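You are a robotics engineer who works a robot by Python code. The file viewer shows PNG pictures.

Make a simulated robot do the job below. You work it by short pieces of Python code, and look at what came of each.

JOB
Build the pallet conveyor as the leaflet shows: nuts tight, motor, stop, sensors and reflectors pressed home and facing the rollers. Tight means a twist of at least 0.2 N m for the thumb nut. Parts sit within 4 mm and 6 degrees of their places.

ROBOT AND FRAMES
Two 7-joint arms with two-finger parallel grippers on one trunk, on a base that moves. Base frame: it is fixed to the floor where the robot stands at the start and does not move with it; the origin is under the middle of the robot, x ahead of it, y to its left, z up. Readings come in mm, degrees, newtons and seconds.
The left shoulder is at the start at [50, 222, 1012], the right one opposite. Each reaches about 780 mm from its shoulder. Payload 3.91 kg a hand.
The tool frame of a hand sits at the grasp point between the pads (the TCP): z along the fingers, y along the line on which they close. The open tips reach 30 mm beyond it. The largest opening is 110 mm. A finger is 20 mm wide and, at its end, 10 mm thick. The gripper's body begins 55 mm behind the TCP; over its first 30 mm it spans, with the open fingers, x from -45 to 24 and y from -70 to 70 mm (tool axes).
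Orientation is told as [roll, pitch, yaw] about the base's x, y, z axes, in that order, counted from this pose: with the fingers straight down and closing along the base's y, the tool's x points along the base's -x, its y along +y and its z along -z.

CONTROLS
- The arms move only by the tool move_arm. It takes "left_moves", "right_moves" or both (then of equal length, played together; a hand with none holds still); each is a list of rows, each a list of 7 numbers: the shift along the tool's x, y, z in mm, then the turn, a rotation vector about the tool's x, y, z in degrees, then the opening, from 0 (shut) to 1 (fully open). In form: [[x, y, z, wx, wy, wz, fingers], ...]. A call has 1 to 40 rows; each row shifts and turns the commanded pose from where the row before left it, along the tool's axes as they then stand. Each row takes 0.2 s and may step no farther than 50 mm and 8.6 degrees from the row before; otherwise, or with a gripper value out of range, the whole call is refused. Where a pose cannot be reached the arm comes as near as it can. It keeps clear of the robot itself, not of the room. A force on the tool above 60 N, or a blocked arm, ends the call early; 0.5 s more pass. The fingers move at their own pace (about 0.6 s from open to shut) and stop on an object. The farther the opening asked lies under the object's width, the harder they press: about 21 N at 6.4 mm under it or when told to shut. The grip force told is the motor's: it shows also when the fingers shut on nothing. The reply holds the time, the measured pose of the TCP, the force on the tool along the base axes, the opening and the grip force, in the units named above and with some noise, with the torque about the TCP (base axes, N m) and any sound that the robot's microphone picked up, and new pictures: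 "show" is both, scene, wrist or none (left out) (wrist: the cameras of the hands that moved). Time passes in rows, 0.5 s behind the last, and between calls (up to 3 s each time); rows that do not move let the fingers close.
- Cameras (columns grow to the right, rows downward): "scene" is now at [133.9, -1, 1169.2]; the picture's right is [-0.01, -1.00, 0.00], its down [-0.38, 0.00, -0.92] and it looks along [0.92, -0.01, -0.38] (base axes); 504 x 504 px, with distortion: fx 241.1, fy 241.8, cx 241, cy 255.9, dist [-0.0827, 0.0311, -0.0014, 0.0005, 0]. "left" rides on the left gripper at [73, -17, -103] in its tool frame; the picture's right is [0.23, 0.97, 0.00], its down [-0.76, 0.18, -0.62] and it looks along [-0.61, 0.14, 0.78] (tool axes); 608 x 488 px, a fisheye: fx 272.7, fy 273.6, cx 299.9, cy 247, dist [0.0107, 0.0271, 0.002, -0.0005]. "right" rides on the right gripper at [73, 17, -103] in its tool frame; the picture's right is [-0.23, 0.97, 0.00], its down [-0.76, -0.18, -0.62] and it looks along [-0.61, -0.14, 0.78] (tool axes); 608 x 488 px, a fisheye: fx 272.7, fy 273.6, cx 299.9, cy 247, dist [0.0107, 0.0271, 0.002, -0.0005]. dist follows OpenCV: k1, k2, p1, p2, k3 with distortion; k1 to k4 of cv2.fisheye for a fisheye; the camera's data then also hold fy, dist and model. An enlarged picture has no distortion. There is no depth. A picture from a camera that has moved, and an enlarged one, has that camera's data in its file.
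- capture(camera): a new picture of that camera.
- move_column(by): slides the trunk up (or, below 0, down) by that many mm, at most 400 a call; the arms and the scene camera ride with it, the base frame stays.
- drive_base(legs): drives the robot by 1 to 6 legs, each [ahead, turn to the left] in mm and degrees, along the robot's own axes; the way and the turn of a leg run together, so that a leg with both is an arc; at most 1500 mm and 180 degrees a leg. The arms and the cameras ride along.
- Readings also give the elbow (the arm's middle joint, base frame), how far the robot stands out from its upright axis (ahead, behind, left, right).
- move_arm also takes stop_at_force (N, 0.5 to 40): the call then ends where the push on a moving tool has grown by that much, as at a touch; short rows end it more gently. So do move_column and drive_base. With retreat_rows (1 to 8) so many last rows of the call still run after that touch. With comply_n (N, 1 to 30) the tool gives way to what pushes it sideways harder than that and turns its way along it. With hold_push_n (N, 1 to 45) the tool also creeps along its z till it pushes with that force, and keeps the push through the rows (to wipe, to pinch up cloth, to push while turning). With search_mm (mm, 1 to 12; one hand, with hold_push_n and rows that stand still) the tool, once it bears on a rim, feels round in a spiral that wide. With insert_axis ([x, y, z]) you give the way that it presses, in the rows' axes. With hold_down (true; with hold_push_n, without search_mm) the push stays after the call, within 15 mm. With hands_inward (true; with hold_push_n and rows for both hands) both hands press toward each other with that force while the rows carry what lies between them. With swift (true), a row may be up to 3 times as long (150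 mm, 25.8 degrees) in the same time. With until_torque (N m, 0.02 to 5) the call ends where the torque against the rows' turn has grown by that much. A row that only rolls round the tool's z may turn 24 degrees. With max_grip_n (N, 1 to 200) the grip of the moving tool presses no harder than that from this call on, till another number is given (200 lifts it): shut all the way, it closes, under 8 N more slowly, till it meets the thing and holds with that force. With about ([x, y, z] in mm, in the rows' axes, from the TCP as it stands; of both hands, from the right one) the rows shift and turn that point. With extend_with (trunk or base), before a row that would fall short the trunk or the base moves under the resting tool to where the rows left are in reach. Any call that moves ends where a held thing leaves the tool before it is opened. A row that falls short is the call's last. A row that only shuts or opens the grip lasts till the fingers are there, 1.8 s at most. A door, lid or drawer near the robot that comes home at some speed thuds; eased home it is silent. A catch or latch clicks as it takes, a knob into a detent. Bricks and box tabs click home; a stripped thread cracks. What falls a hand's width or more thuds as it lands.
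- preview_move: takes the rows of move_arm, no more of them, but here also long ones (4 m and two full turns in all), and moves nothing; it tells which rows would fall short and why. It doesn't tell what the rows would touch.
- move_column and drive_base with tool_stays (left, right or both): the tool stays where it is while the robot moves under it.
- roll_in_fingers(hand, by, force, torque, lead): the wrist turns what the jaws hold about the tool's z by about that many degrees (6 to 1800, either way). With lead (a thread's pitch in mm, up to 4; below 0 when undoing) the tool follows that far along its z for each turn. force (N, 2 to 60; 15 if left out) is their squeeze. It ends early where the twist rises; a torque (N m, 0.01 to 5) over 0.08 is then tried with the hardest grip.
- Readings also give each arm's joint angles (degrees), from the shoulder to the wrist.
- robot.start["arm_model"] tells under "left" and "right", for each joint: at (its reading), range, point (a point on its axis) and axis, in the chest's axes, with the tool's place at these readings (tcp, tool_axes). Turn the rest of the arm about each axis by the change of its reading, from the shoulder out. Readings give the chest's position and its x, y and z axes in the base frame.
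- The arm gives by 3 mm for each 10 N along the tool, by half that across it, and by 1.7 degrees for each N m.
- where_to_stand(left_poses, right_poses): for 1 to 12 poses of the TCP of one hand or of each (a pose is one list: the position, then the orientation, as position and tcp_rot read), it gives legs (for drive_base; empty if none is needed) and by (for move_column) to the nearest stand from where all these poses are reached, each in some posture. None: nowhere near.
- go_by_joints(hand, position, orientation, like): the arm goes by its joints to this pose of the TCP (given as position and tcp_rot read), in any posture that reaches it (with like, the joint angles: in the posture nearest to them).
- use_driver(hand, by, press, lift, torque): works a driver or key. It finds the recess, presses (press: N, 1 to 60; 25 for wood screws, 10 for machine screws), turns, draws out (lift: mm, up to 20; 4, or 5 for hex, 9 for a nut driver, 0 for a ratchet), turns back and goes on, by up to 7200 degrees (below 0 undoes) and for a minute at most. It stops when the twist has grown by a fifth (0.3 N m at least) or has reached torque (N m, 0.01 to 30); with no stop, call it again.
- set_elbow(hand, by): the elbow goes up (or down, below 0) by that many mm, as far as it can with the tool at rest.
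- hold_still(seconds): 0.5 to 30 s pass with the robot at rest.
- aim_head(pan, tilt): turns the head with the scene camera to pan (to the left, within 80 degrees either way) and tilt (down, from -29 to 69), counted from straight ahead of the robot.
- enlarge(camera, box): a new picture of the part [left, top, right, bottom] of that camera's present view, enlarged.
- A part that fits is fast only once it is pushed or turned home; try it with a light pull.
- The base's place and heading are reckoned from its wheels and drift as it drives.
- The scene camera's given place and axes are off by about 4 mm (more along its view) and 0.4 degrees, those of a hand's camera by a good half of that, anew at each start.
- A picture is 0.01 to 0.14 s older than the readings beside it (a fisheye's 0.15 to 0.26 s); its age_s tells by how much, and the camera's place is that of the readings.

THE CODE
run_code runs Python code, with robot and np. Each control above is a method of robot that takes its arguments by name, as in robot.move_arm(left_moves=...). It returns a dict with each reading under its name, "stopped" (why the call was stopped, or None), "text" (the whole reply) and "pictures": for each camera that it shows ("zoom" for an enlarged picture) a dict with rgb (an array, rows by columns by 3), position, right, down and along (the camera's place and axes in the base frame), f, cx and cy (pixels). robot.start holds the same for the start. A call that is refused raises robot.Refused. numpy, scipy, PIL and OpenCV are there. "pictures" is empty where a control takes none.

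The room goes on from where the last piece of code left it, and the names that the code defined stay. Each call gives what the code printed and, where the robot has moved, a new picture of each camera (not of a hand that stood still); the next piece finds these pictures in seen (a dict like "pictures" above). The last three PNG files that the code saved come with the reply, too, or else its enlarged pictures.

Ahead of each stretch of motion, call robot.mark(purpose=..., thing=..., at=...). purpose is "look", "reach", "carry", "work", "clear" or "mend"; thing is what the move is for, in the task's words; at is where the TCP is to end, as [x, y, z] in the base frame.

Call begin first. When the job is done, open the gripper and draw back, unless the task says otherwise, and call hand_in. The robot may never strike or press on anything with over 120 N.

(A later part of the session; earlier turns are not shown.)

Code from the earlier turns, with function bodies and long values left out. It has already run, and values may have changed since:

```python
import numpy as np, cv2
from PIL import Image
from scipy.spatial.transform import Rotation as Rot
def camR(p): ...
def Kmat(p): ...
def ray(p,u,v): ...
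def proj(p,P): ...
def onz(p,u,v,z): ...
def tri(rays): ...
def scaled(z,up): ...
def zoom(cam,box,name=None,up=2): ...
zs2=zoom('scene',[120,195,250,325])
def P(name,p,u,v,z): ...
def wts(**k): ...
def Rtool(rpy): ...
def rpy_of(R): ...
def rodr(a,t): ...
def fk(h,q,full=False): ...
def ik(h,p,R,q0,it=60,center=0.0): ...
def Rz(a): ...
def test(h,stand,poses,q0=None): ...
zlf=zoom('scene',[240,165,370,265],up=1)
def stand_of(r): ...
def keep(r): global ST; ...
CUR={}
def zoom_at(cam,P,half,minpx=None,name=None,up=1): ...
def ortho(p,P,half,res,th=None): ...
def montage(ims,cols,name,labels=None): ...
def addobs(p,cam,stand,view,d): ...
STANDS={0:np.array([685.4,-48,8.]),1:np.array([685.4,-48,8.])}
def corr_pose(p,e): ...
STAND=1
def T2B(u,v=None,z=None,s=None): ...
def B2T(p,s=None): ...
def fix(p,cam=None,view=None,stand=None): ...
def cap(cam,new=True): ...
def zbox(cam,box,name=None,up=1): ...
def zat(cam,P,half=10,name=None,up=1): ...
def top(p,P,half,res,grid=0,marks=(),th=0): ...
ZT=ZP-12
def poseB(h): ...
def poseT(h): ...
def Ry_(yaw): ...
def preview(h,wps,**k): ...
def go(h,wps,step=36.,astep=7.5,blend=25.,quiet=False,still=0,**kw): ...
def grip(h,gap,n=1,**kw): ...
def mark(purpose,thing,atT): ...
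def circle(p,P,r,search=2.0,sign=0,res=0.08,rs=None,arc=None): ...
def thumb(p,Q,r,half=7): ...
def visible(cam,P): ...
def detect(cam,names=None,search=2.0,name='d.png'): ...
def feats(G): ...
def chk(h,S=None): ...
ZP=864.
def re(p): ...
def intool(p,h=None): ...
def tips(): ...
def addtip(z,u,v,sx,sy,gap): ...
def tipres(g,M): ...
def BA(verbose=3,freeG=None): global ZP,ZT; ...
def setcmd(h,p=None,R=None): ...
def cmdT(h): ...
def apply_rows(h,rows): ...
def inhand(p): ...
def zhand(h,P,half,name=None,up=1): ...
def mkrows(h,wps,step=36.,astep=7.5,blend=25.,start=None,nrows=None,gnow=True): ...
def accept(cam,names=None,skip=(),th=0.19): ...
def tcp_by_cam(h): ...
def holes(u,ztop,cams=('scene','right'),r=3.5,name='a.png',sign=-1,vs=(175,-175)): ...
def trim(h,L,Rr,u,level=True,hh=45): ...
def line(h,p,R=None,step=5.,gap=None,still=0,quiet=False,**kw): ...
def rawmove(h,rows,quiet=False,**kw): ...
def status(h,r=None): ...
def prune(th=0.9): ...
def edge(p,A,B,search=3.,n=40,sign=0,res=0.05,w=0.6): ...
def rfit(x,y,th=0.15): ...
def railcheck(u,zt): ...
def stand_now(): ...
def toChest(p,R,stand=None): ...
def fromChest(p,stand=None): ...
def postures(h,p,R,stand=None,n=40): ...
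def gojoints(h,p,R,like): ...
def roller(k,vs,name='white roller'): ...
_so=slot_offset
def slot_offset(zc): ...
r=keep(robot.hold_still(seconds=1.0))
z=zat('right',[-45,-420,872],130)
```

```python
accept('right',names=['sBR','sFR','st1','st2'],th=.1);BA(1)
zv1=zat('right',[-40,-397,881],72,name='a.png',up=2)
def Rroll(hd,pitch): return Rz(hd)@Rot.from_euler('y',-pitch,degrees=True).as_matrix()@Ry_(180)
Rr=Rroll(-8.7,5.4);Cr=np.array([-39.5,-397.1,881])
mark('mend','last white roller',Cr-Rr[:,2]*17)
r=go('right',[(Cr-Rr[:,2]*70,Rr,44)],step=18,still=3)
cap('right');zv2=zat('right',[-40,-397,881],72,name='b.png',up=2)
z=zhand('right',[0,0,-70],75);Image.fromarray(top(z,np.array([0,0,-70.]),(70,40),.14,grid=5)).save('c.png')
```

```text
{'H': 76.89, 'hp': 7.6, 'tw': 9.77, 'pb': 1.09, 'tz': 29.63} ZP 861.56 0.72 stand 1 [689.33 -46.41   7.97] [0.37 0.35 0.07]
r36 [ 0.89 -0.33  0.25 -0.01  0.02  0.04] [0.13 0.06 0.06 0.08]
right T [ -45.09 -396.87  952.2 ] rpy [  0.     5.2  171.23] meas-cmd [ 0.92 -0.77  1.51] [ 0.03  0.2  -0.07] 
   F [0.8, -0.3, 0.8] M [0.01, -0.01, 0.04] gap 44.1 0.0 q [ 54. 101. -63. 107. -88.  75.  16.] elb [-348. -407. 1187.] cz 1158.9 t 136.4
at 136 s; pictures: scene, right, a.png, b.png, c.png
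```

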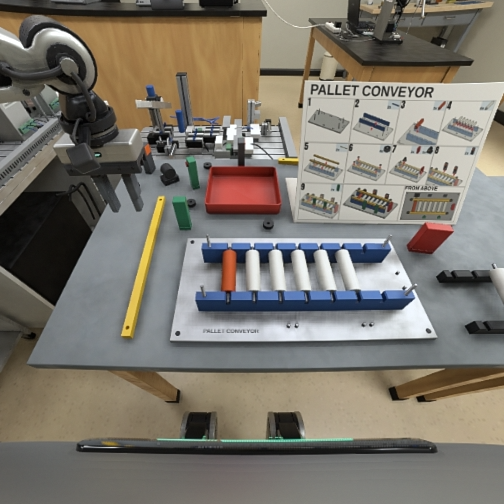

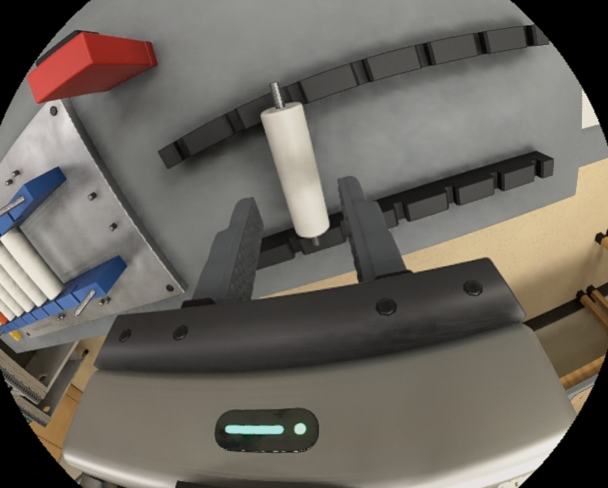

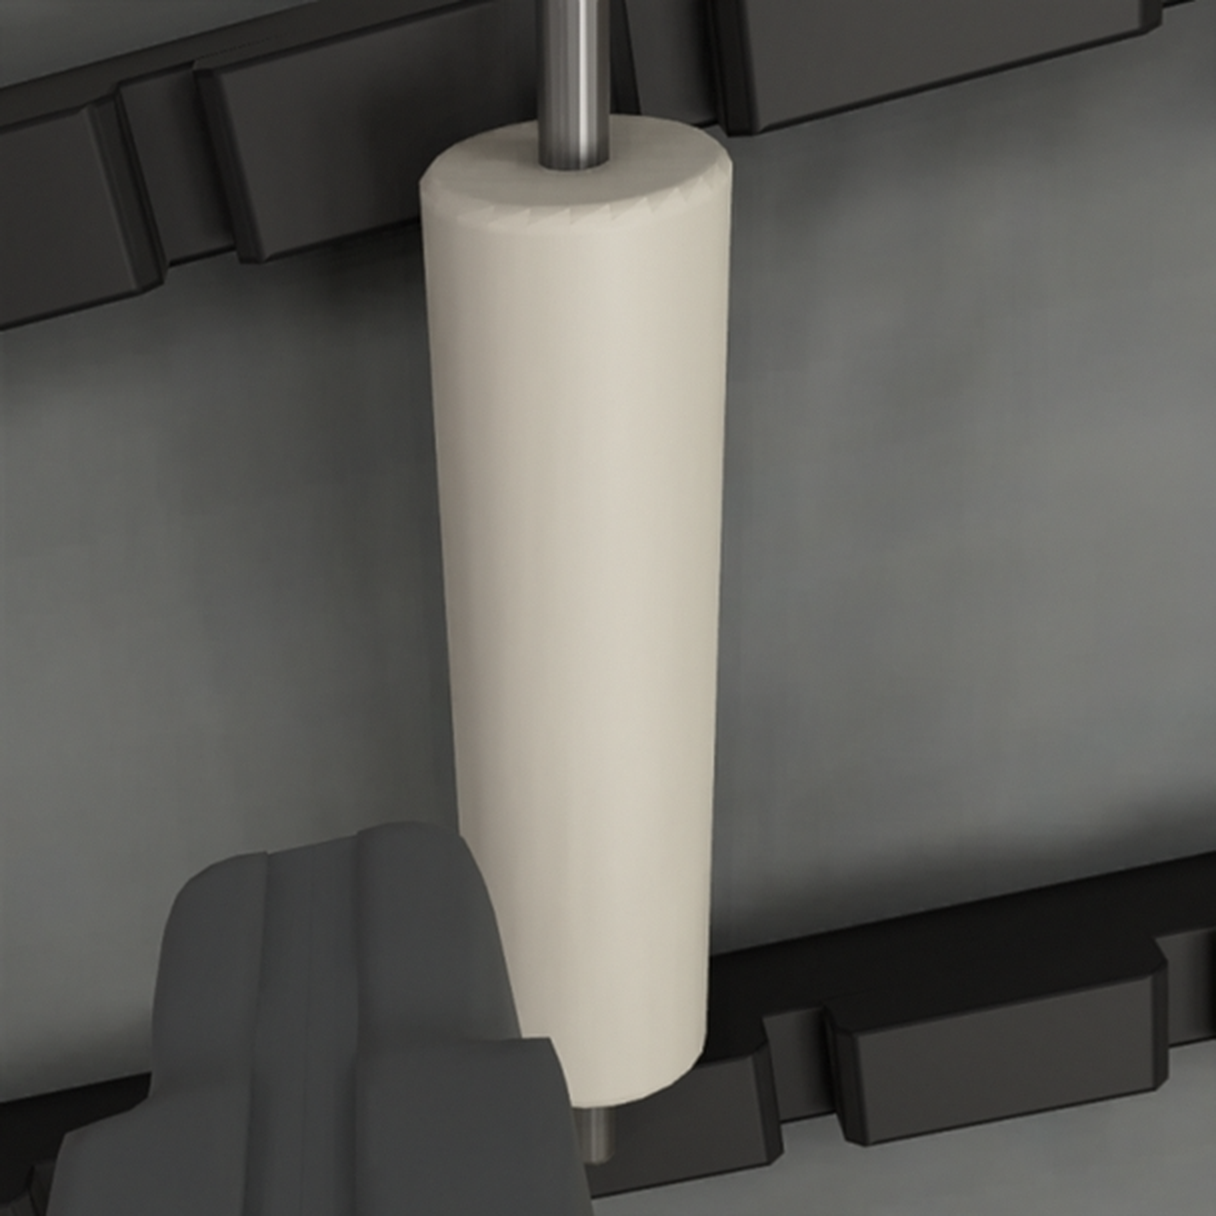

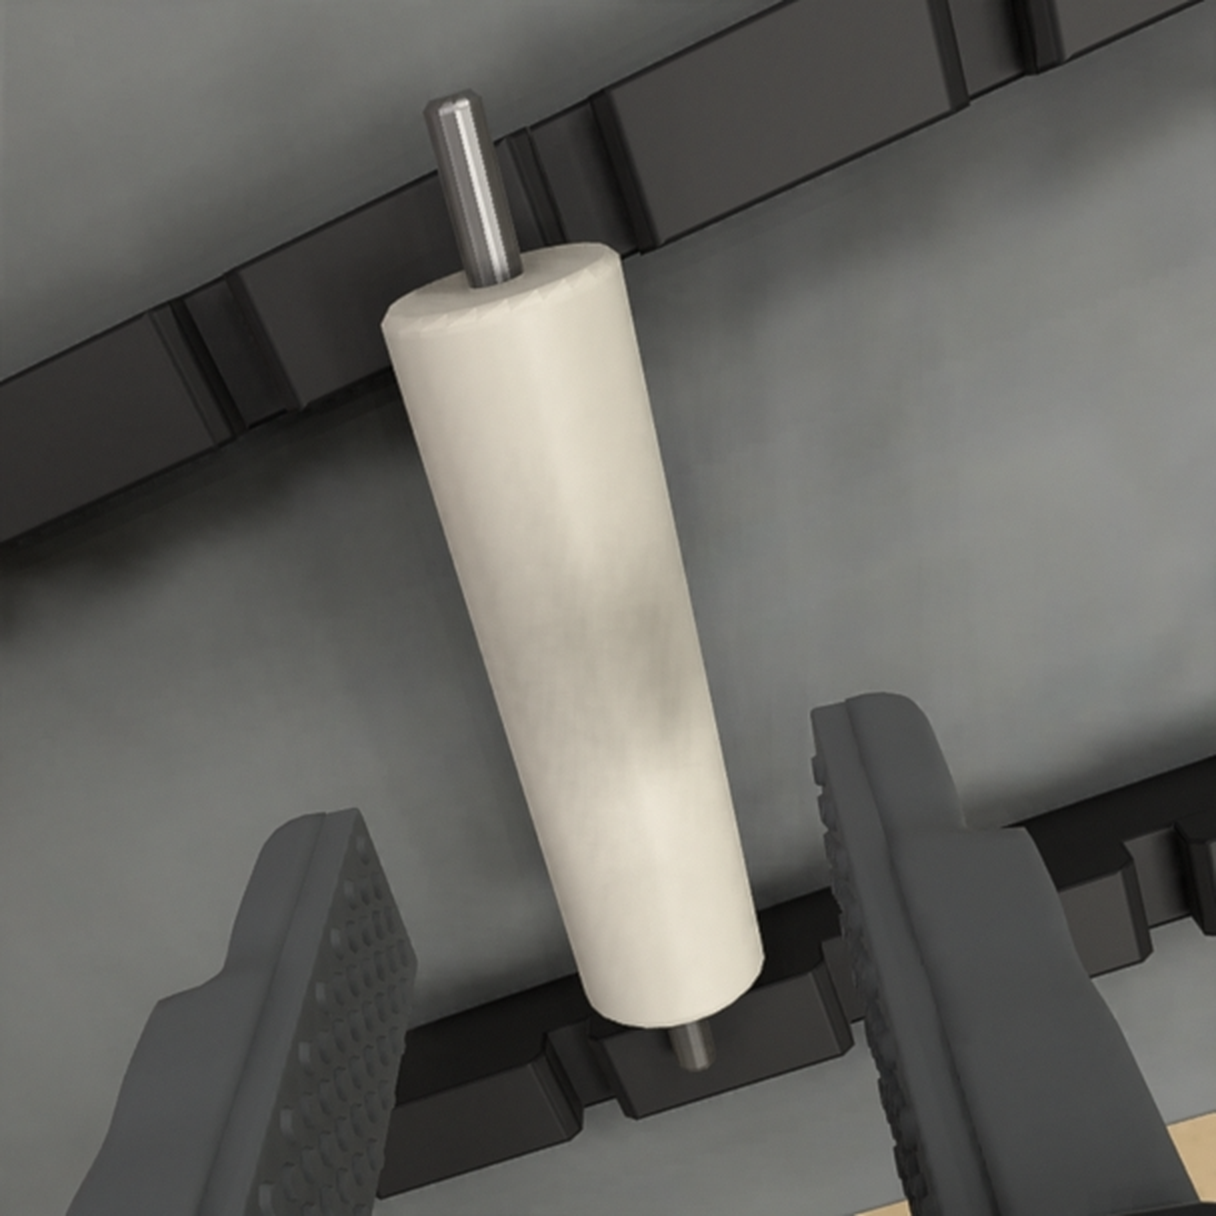

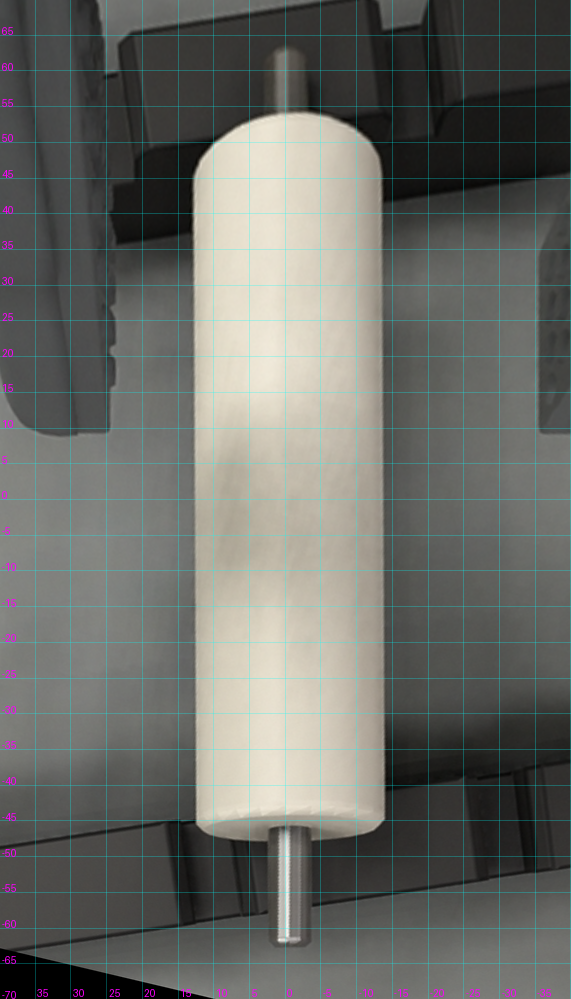

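```python
p,R=cmdT('right');pg=p+R@np.array([0.2,-0.4,54.5])
r=go('right',[(pg,R)],step=20,quiet=True)
r=grip('right',0)
mark('carry','last white roller',[0,-135,911])
r=go('right',[([pg[0],pg[1],980],180),([0.6,-135.3,980],180),([0.6,-135.3,936],180)],step=30,blend=35,still=3)
print(slot_offset(936));z=zhand('right',[-30,0,-20],60)
montage([top(z,np.array([-30,0,-16.]),(40,35),.12,grid=5),top(z,np.array([-30,0,ZP+45-936]),(40,35),.12,grid=5)],2,'a.png')
```

```text
right T [ -41.48 -396.37  897.8 ] rpy [  0.     5.2  171.33] meas-cmd [-0.8   0.15  1.35] [0.03 0.2  0.03] 
   F [-0.1, 1.4, 0.8] M [0.01, 0.0, -0.03] gap 24.9 21.2 q [ 50.  98. -68. 105. -91.  67.  17.] elb [-332. -409. 1178.] cz 1158.9 t 138.4
right T [   0.3  -135.44  936.7 ] rpy [   0.     -0.2  -179.87] meas-cmd [-0.3  -0.14  0.7 ] [-0.    0.2   0.13] 
   F [1.1, 0.4, -0.3] M [0.0, 0.01, 0.01] gap 24.9 20.7 q [  60.   60.  -61.  121. -102.  100.   56.] elb [-175. -360. 1082.] cz 1159.3 t 142.3
  land from 5.30 to 36.50 (31.2 wide), slot at -1.60, inner face at -46.07
  near edge only -0.15000000000001013
(np.float64(-0.15000000000001013), 34, np.float64(-46.074999999999996))
at 142 s; pictures: scene, right, a.png
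```

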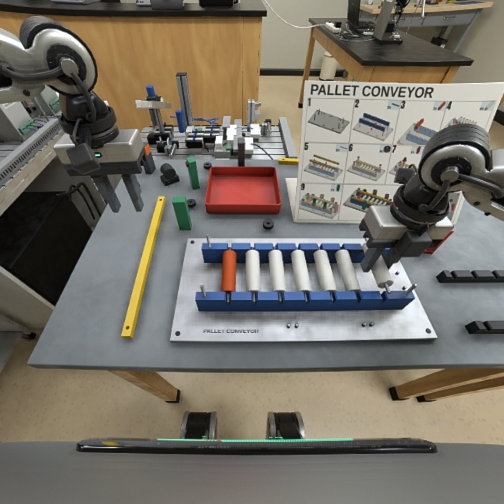

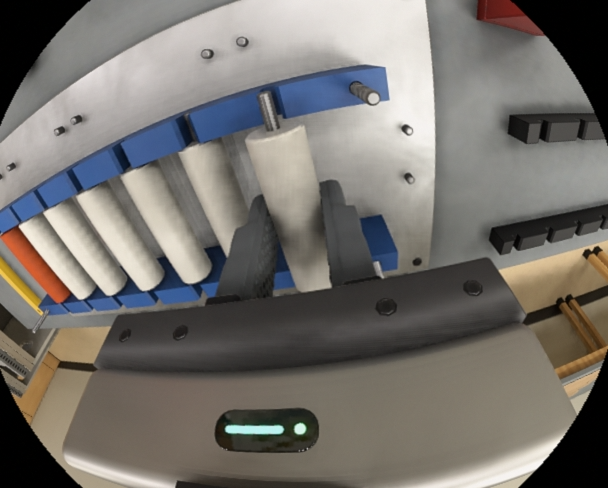

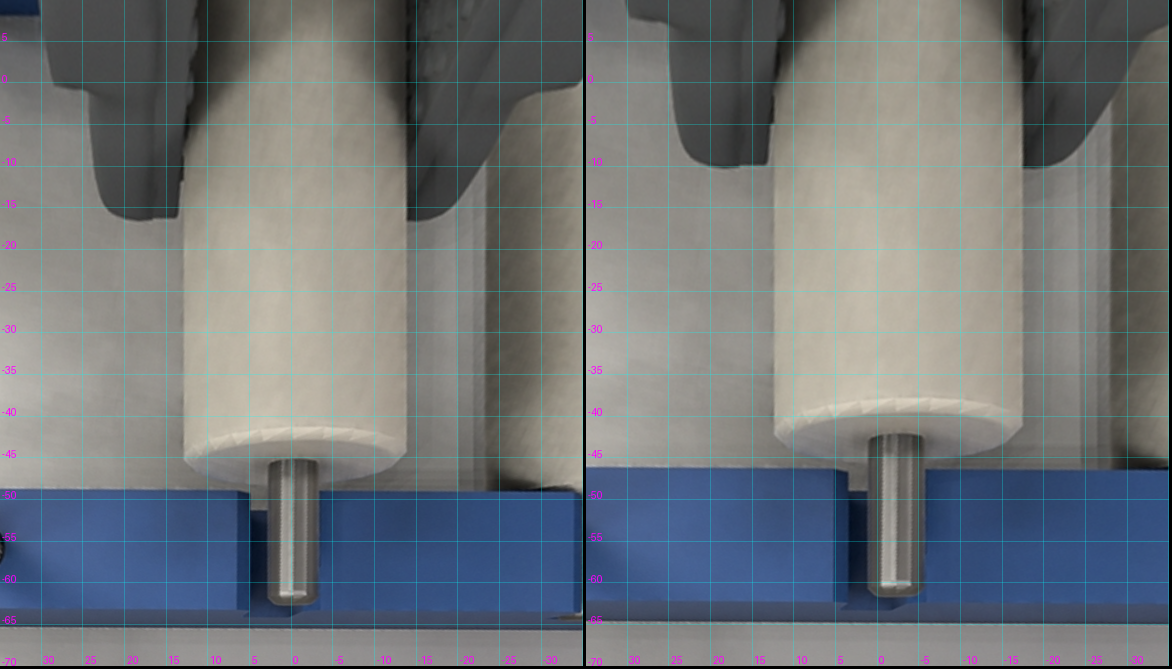

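```python
r=line('right',[-0.5,-135.3,930],step=8,quiet=True)
r=line('right',[-0.5,-135.3,904],step=4,stop_at_force=6)
cap('scene');z=zat('scene',[0,-100,910],90,name='b.png',up=2)
```

```text
right T [  -1.52 -135.39  909.4 ] rpy [   0.     -0.3  -179.87] meas-cmd [-1.02 -0.09 -0.  ] [-0.    0.3   0.13] 
   F [-0.4, 0.2, 0.0] M [-0.01, 0.02, -0.02] gap 24.9 21.1 q [  56.   60.  -62.  121. -105.   96.   56.] elb [-176. -364. 1070.] cz 1159.3 t 145.0
  > stopped in row 7 (right hand): the force on the tool changed by as much as was asked; the commanded pose now lies on the row's line, as far along as the tool got
at 145 s; pictures: scene, right, b.png
```

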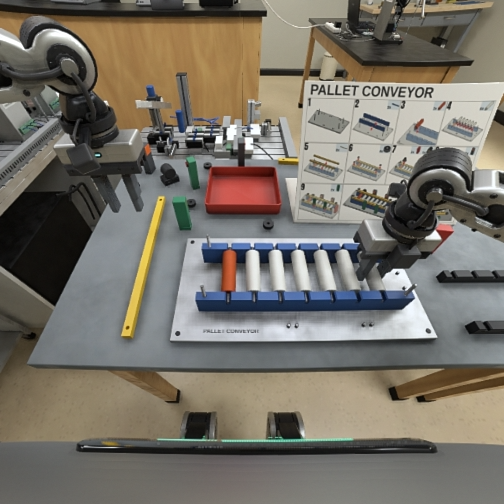

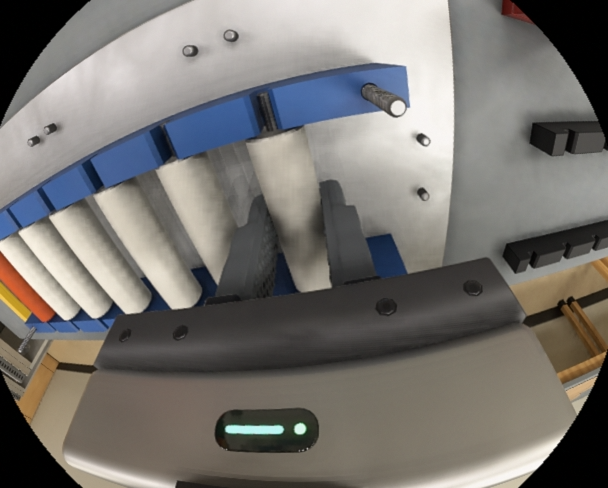

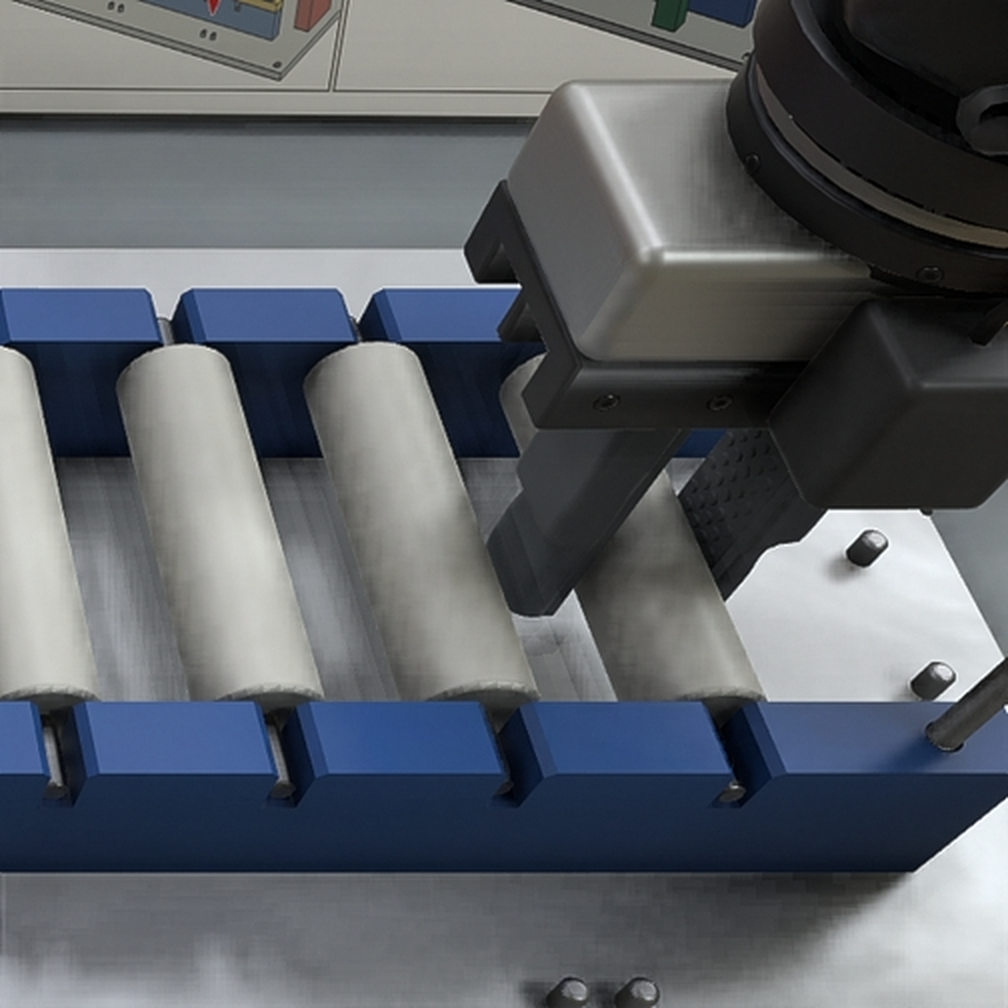

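```python
cap('scene');cap('left')
detect('scene',names=['sFL','sFR','sBL','tBL','tFL','tFR','r1a','r1b','r2a','r2b','st1','st2'],name='d.png');accept('scene')
detect('left',search=4,name='d.png');accept('left');BA(2);prune()
zy1=zbox('scene',[225,110,315,200],'a.png',2);zy2=zbox('left',[0,225,110,335],'b.png',2);zy3=zbox('scene',[280,60,503,283],'c.png',2)
```

```text
{'H': 76.88, 'hp': 7.64, 'tw': 9.77, 'pb': 1.08, 'tz': 29.62} ZP 861.55 0.72 stand 1 [689.33 -46.34   7.97] [0.36 0.34 0.06]
s41 [ 0.07  0.07  0.11  0.01  0.   -0.01] [0.02 0.34 0.02 0.08 0.14 0.15 0.16 0.13 0.16 0.09 0.07 0.07]
l42 [-0.51 -0.33  0.06  0.03 -0.02  0.02] [0.16 0.11 0.17 0.08 0.05 0.11]
at 145 s; pictures: a.png, b.png, c.png
```

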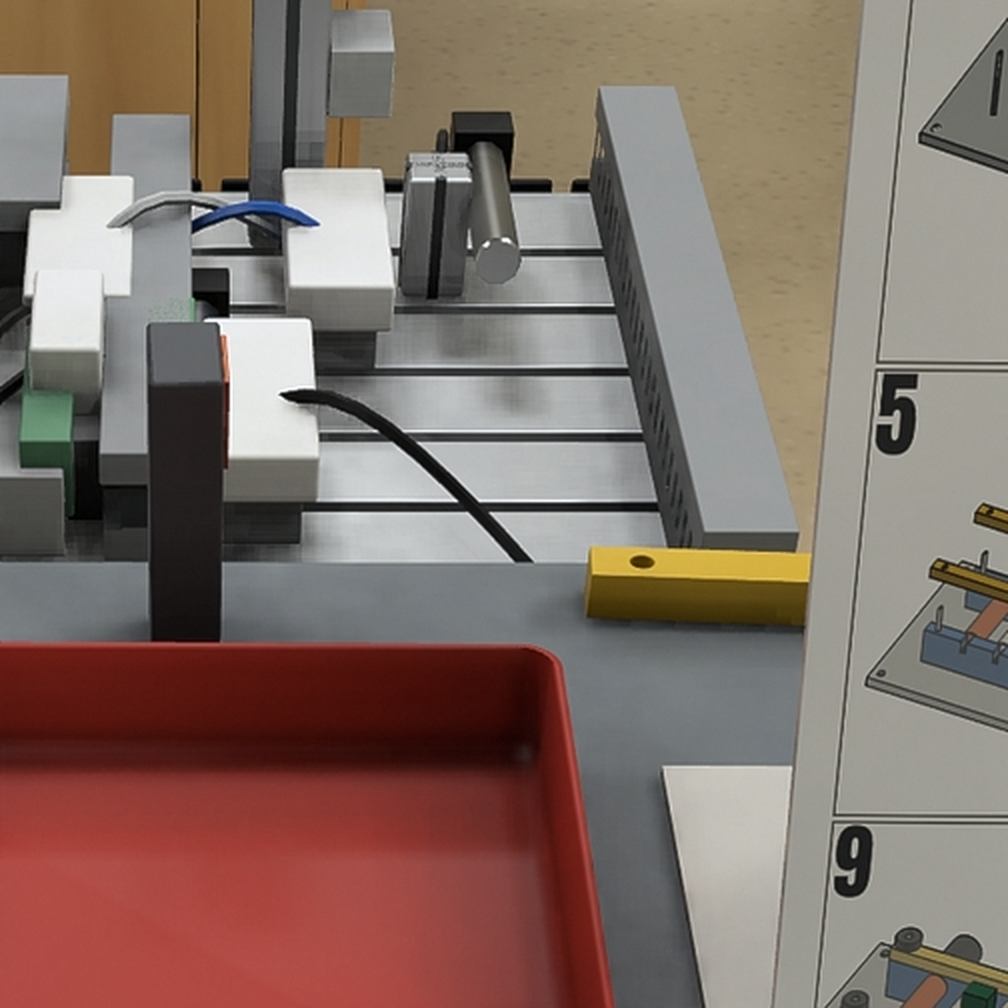

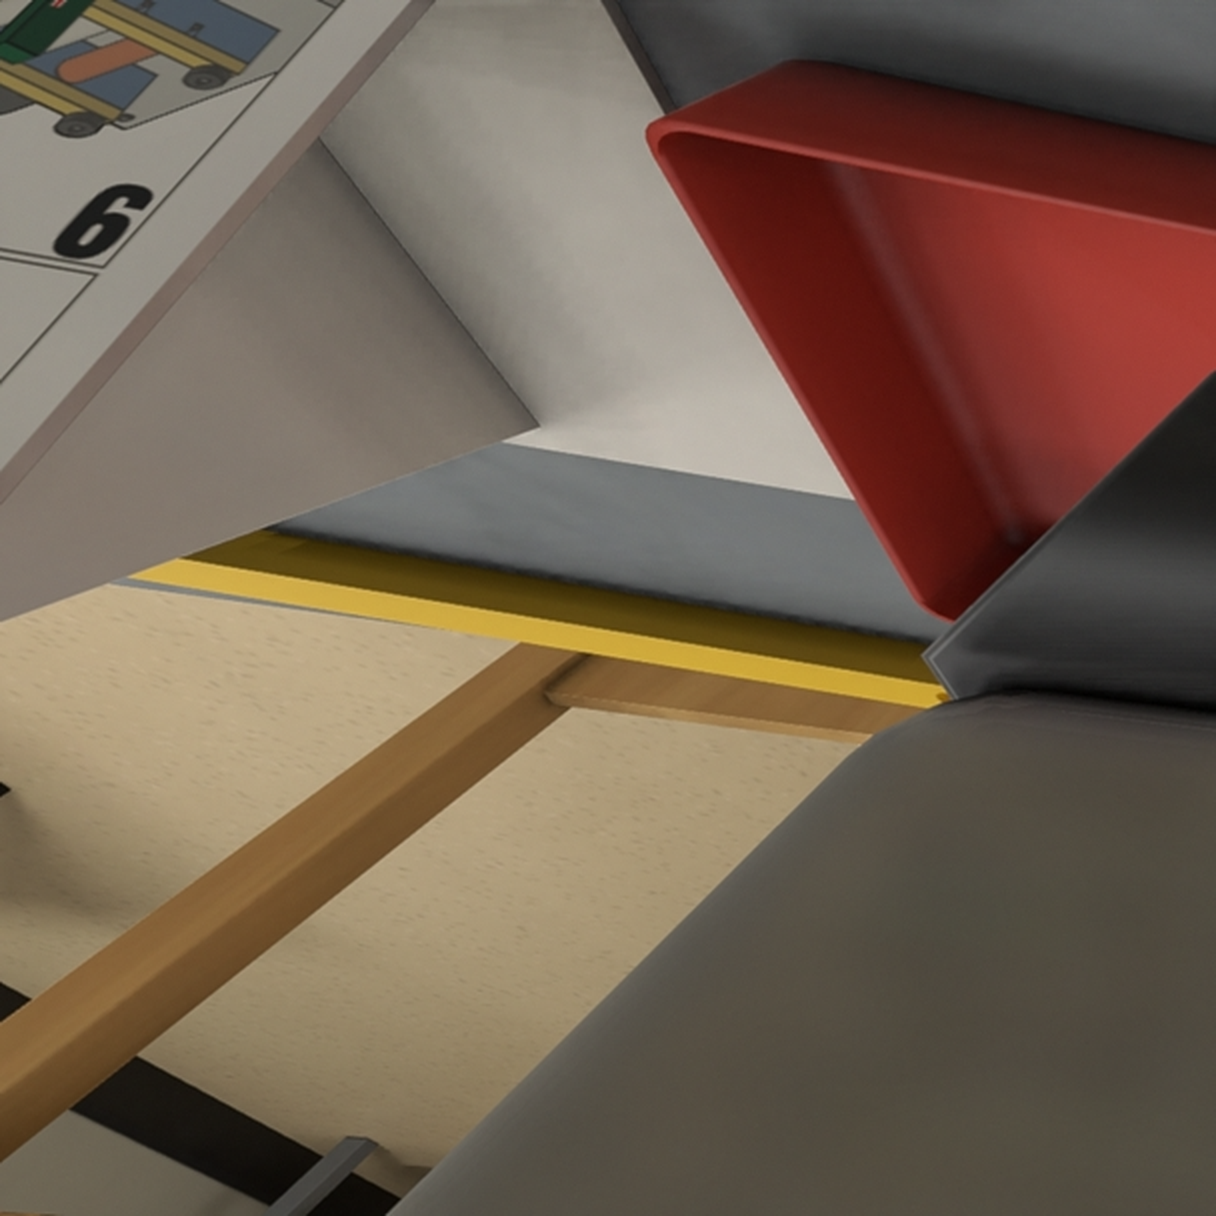

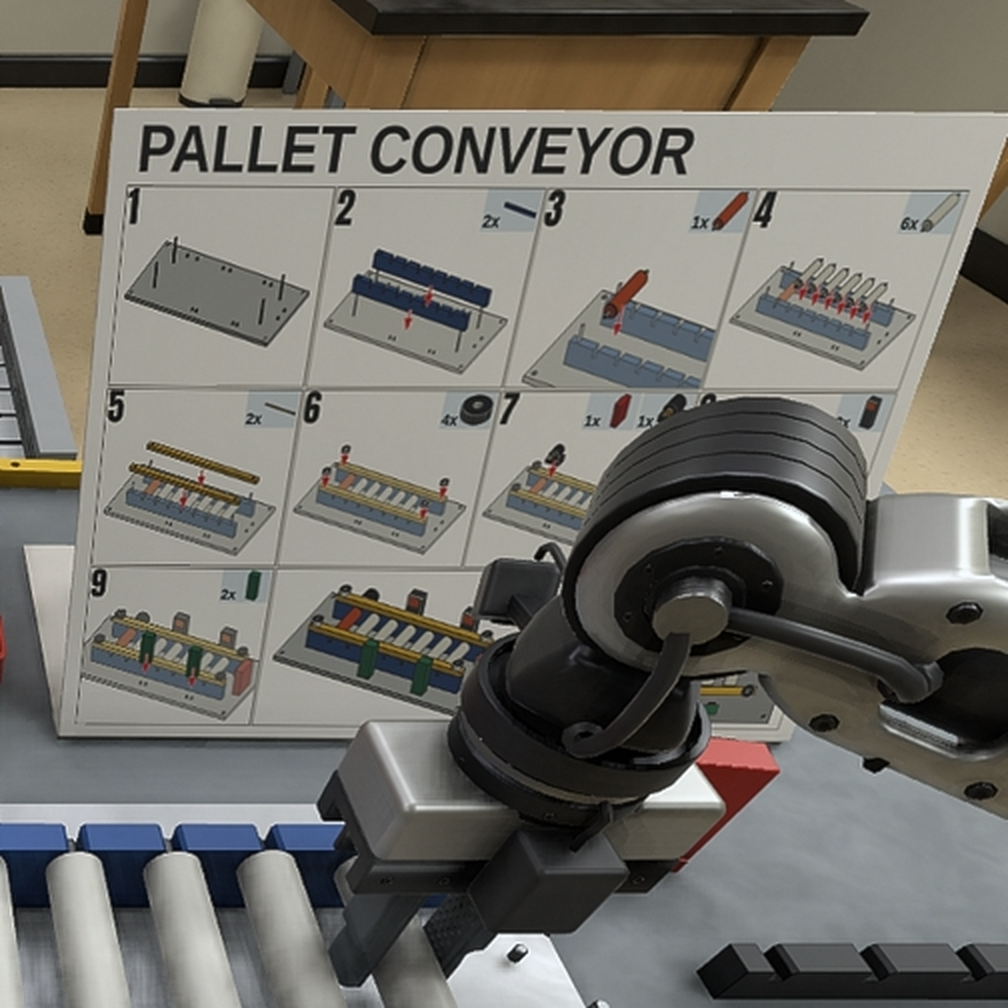

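```python
print('hole',onz(zy1,642,561.5,ZT+14),'end corners',onz(zy1,592,547,ZT+14),onz(zy1,589,576,ZT+14),onz(zy1,587,617,ZT),onz(zy1,808,553,ZT+14),onz(zy1,806,583,ZT+14))
print('left cam near top edge',onz(zy2,180,559,ZT+14),onz(zy2,925,683,ZT+14),'far',onz(zy2,135,577,ZT+14),onz(zy2,925,706,ZT+14))
print('table far edge',onz(zy1,400,562,ZT),'foot',onz(zy1,662,767,ZT+2),onz(zy2,503,442,ZT+2),'gusset',onz(zy2,540,427,ZT+2),onz(zy2,322,142,ZT+2))
print('leaflet foot front',onz(zy3,58,738,ZT+2),onz(zy3,795,741,ZT+2))
zlf['cam']='scene';zlf['stand']=0;zlf['view']='s0';zlff=fix(zlf)
print('top left',tri([ray(zy3,114,109),ray(zlff,20,100)]))
print('sensor2 top',tri([ray(zy1,149,385),ray(fix(dict(zs2,cam='scene',stand=0,view='s0')),678,196)]))
```

```text
hole [454.57 -22.04 863.55] end corners [462.51  -8.18 863.55] [446.63  -5.74 863.55] [448.38  -7.08 849.55] [459.41 -71.39 863.55] [443.06 -68.35 863.55]
left cam near top edge [ 435.4  -220.92  863.55] [447.31 -26.96 863.55] far [ 448.91 -240.16  863.55] [461.78 -31.75 863.55]
table far edge [478.59  46.59 849.55] foot [369.51 -19.84 851.55] [ 369.8  -118.16  851.55] gusset [ 360.09 -104.46  851.55] [ 264.24 -103.    851.55]
leaflet foot front [178.03 -17.85 851.55] [ 176.22 -446.42  851.55]
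top left (array([ 322.37,  -18.76, 1116.02]), [1.21, 1.21])
sensor2 top (array([409.34, 121.64, 937.91]), [0.3, 0.3])
at 145 s; pictures: none, as the robot has not moved
```

```python
mark('clear','last white roller',[-10,-215,1120]);grip('right',32,quiet=True)
p,R=cmdT('right')
r=go('right',[([p[0],p[1],1000],180),([-10,-215,1120],180)],blend=40,still=2)
def stand_of(r):
    if r['legs'] is None: return None
    x,y,h=ST['robot x, y, heading']
    for a,t in r['legs']:
        if abs(t)<1e-6: x+=a*np.cos(np.radians(h));y+=a*np.sin(np.radians(h))
        else: h+=t
    return np.round(B2T([x,y,0])[:2]),round(h-STANDS[STAND][2],1),r['by']
def wpose(p,R):
    R=Ry_(R) if np.isscalar(R) else R
    return [float(x) for x in T2B(p)]+[float(x) for x in rpy_of(Rz(STANDS[STAND][2])@R)]
for u in(380,410,430,450,470,490,520):
    print(u,[stand_of(robot.where_to_stand(left_poses=[wpose([u,v,890],0)])) for v in(0,110,220)])
cap('right');zbox('right',[20,200,260,440],'a.png',2)
```

```text
right T [  -9.54 -214.31 1120.5 ] rpy [   0.     -0.1  -179.97] meas-cmd [0.46 0.69 0.5 ] [-0.    0.1   0.03] 
   F [0.3, 0.5, -0.3] M [-0.02, 0.0, -0.01] gap 31.8 0.3 q [101.  70. -72. 112. -75. 115.  46.] elb [-207. -387. 1185.] cz 1156.8 t 147.9
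380 [(array([-290.,  108.]), np.float64(-90.0), -200.0), (array([-290.,  108.]), np.float64(-90.0), -200.0), (array([-290.,  108.]), np.float64(-30.0), -200.0)]
410 [(array([-290.,  108.]), np.float64(-90.0), -200.0), (array([-290.,  108.]), np.float64(-90.0), -200.0), (array([-290.,  108.]), np.float64(-90.0), -200.0)]
430 [(array([ 760., -417.]), np.float64(0.0), 0.0), (array([-290.,  108.]), np.float64(-90.0), -200.0), (array([-290.,  108.]), np.float64(-90.0), -200.0)]
450 [(array([ 760., -417.]), np.float64(0.0), 0.0), (array([ 760., -417.]), np.float64(0.0), -100.0), (array([ 760., -417.]), np.float64(30.0), -100.0)]
470 [(array([ 760., -417.]), np.float64(0.0), 0.0), (array([ 760., -417.]), np.float64(0.0), 0.0), (array([ 760., -417.]), np.float64(30.0), -100.0)]
490 [(array([ 760., -417.]), np.float64(0.0), 0.0), (array([ 760., -417.]), np.float64(0.0), 0.0), (array([ 760., -417.]), np.float64(30.0), 0.0)]
520 [(array([ 760., -417.]), np.float64(0.0), 0.0), (array([ 760., -417.]), np.float64(0.0), 0.0), (array([ 760., -417.]), np.float64(15.0), -100.0)]
at 148 s; pictures: scene, right, a.png
```

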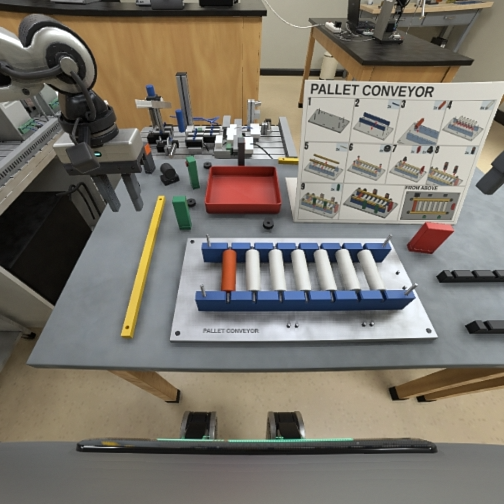

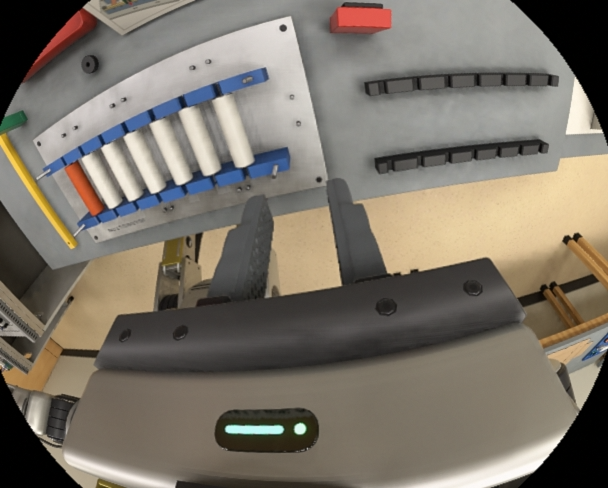

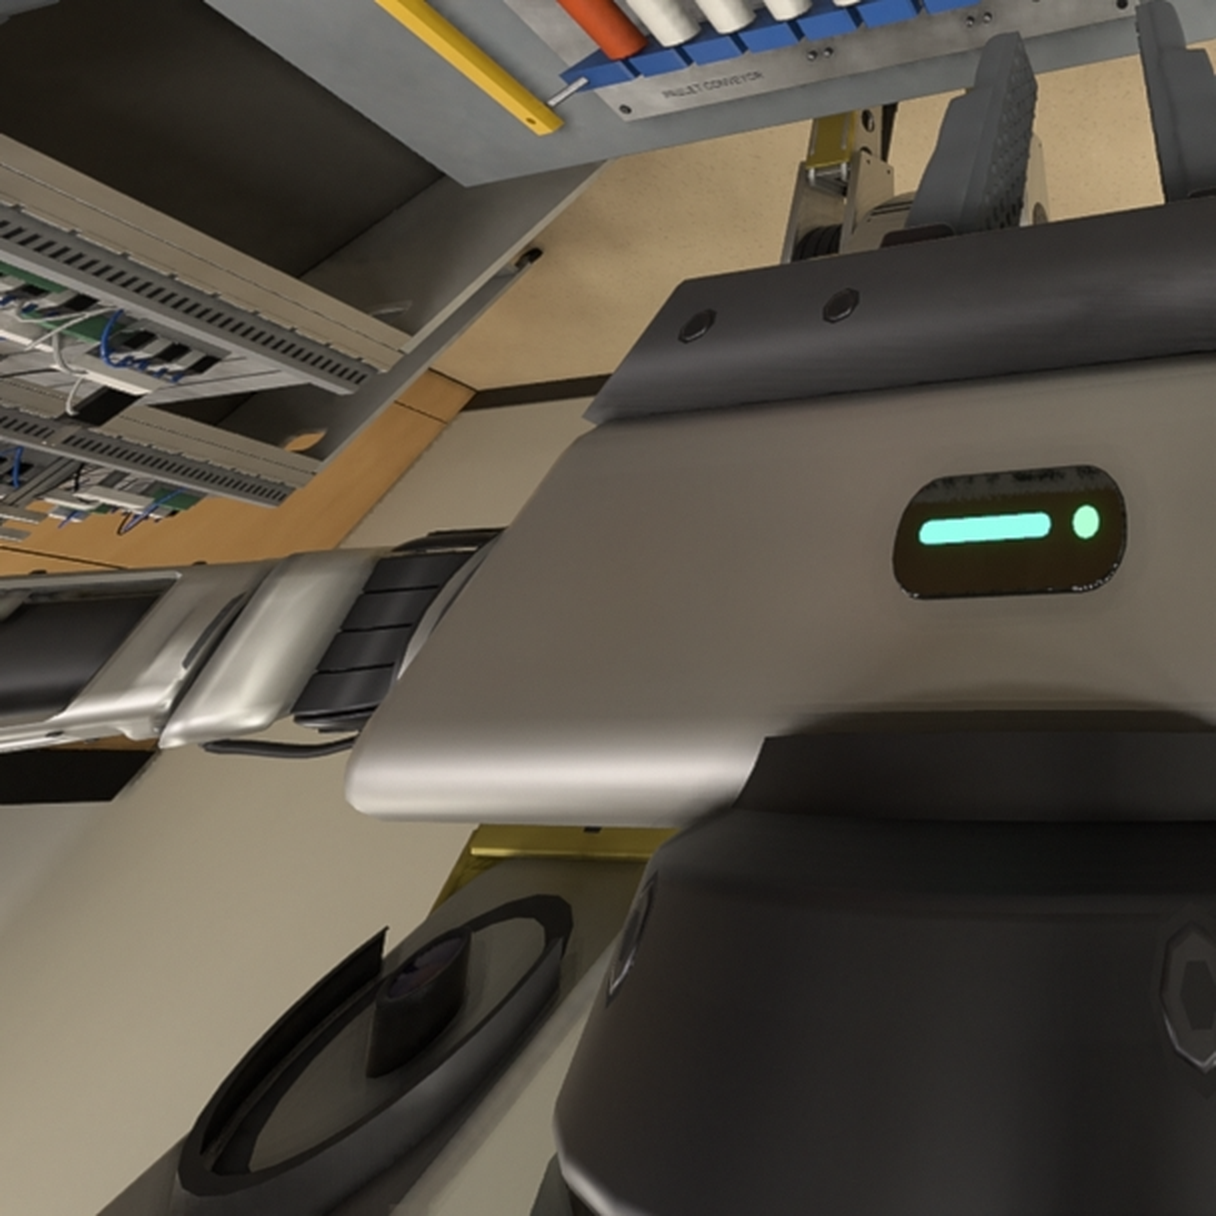

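```python
import os,glob
fs=sorted(glob.glob('*'));print(len(fs));print([f for f in fs if 'zoom' not in f][:200])
f=[f for f in fs if 'left' in f][3];print(Image.open(f).info)
```

```text
7
['a.png', 'b.png', 'c.png', 'd.png', 'now.json', 'pics', 'printed.txt']
Traceback (most recent call last):
  File "code63", line 4, in <module>
    f=[f for f in fs if 'left' in f][3];print(Image.open(f).info)
      ~~~~~~~~~~~~~~~~~~~~~~~~~~~~~~^^^
IndexError: list index out of range
at 148 s; pictures: none, as the robot has not moved
```

```python
fs=sorted(glob.glob('pics/*'));print(len(fs));L=[f for f in fs if 'left' in f];print(L)
print(Image.open(L[3]).info)
```

```text
984
['pics/000_left.json', 'pics/000_left.png', 'pics/001_left.json', 'pics/001_left.png', 'pics/030_left.json', 'pics/030_left.png', 'pics/055_left.json', 'pics/055_left.png', 'pics/059_left.json', 'pics/059_left.png', 'pics/061_left.json', 'pics/061_left.png', 'pics/070_left.json', 'pics/070_left.png', 'pics/077_left.json', 'pics/077_left.png', 'pics/078_left.json', 'pics/078_left.png', 'pics/109_left.json', 'pics/109_left.png', 'pics/114_left.json', 'pics/114_left.png', 'pics/115_left.json', 'pics/115_left.png', 'pics/116_left.json', 'pics/116_left.png', 'pics/117_left.json', 'pics/117_left.png', 'pics/123_left.json', 'pics/123_left.png', 'pics/125_left.json', 'pics/125_left.png', 'pics/127_left.json', 'pics/127_left.png', 'pics/130_left.json', 'pics/130_left.png', 'pics/132_left.json', 'pics/132_left.png', 'pics/187_left.json', 'pics/187_left.png', 'pics/190_left.json', 'pics/190_left.png', 'pics/193_left.json', 'pics/193_left.png', 'pics/198_left.json', 'pics/198_left.png', 'pics/241_left.json', 'pics/241_left.png', 'pics/287_left.json', 'pics/287_left.png', 'pics/316_left.json', 'pics/316_left.png', 'pics/352_left.json',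 'pics/352_left.png', 'pics/356_left.json', 'pics/356_left.png', 'pics/360_left.json', 'pics/360_left.png', 'pics/382_left.json', 'pics/382_left.png', 'pics/385_left.json', 'pics/385_left.png', 'pics/387_left.json', 'pics/387_left.png', 'pics/393_left.json', 'pics/393_left.png', 'pics/399_left.json', 'pics/399_left.png', 'pics/402_left.json', 'pics/402_left.png', 'pics/409_left.json', 'pics/409_left.png', 'pics/418_left.json', 'pics/418_left.png', 'pics/427_left.json', 'pics/427_left.png', 'pics/432_left.json', 'pics/432_left.png', 'pics/435_left.json', 'pics/435_left.png', 'pics/447_left.json', 'pics/447_left.png', 'pics/468_left.json', 'pics/468_left.png', 'pics/476_left.json', 'pics/476_left.png', 'pics/490_left.json', 'pics/490_left.png', 'pics/496_left.json', 'pics/496_left.png', 'pics/503_left.json', 'pics/503_left.png', 'pics/508_left.json', 'pics/508_left.png', 'pics/510_left.json', 'pics/510_left.png', 'pics/557_left.json', 'pics/557_left.png']
{}
at 148 s; pictures: none, as the robot has not moved
```

```python
import json
def load(f,cam,stand=1):
    p=json.load(open(f.replace('.png','.json')));p={k:(np.array(v) if isinstance(v,list) else v) for k,v in p.items()};p['rgb']=np.array(Image.open(f).convert('RGB'));p['cam']=cam;p['stand']=stand;p['view']=None;return fix(p)
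for f in L[14:30]: print(f,load(f,'left')['position'])
hp=[load('pics/%s_left.png'%n,'left') for n in('130','198','241')]
for p,n in zip(hp,'abc'):
    Image.fromarray(p['rgb'][100:420,400:608]).resize((208*4,320*4),Image.LANCZOS).save(n+'.png')
```

```text
Traceback (most recent call last):
  File "code65", line 5, in <module>
    for f in L[14:30]: print(f,load(f,'left')['position'])
                               ~~~~^^^^^^^^^^
  File "code65", line 4, in load
    p=json.load(open(f.replace('.png','.json')));p={k:(np.array(v) if isinstance(v,list) else v) for k,v in p.items()};p['rgb']=np.array(Image.open(f).convert('RGB'));p['cam']=cam;p['stand']=stand;p['view']=None;return fix(p)
                                                                                                                                         ~~~~~~~~~~^^^
PIL.UnidentifiedImageError: cannot identify image file 'pics/077_left.json'
at 148 s; pictures: none, as the robot has not moved
```

```python
L=[f for f in L if f.endswith('png')]
for f in L[12:28]: print(f,load(f,'left')['position'])
hp=[load('pics/%s_left.png'%n,'left') for n in('132','198','287')]
for p,n in zip(hp,'abc'):
    print(p['position']);Image.fromarray(p['rgb'][100:420,400:608]).resize((208*4,320*4),Image.LANCZOS).save(n+'.png')
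```

```text
pics/116_left.png [ -12.62  368.13 1059.24]
pics/117_left.png [ -12.62  368.13 1059.24]
pics/123_left.png [-11.4  377.55 995.44]
pics/125_left.png [-11.52 377.37 995.64]
pics/127_left.png [-11.52 377.37 995.64]
pics/130_left.png [  68.43  -70.79 1092.04]
pics/132_left.png [  68.43  -70.79 1092.04]
pics/187_left.png [  69.2   -71.81 1074.35]
pics/190_left.png [  70.36  -72.17 1006.25]
pics/193_left.png [ 23.36 426.21 994.34]
pics/198_left.png [ -39.71  -71.48 1089.05]
pics/241_left.png [ -39.71  -71.48 1089.05]
pics/287_left.png [ -41.68  -69.61 1087.42]
pics/316_left.png [ -41.68  -69.61 1087.42]
pics/352_left.png [ -41.62  -69.92 1087.32]
pics/356_left.png [ -41.06  -68.79 1007.53]
[  68.43  -70.79 1092.04]
[ -39.71  -71.48 1089.05]
[ -41.68  -69.61 1087.42]
at 148 s; pictures: a.png, b.png, c.png
```

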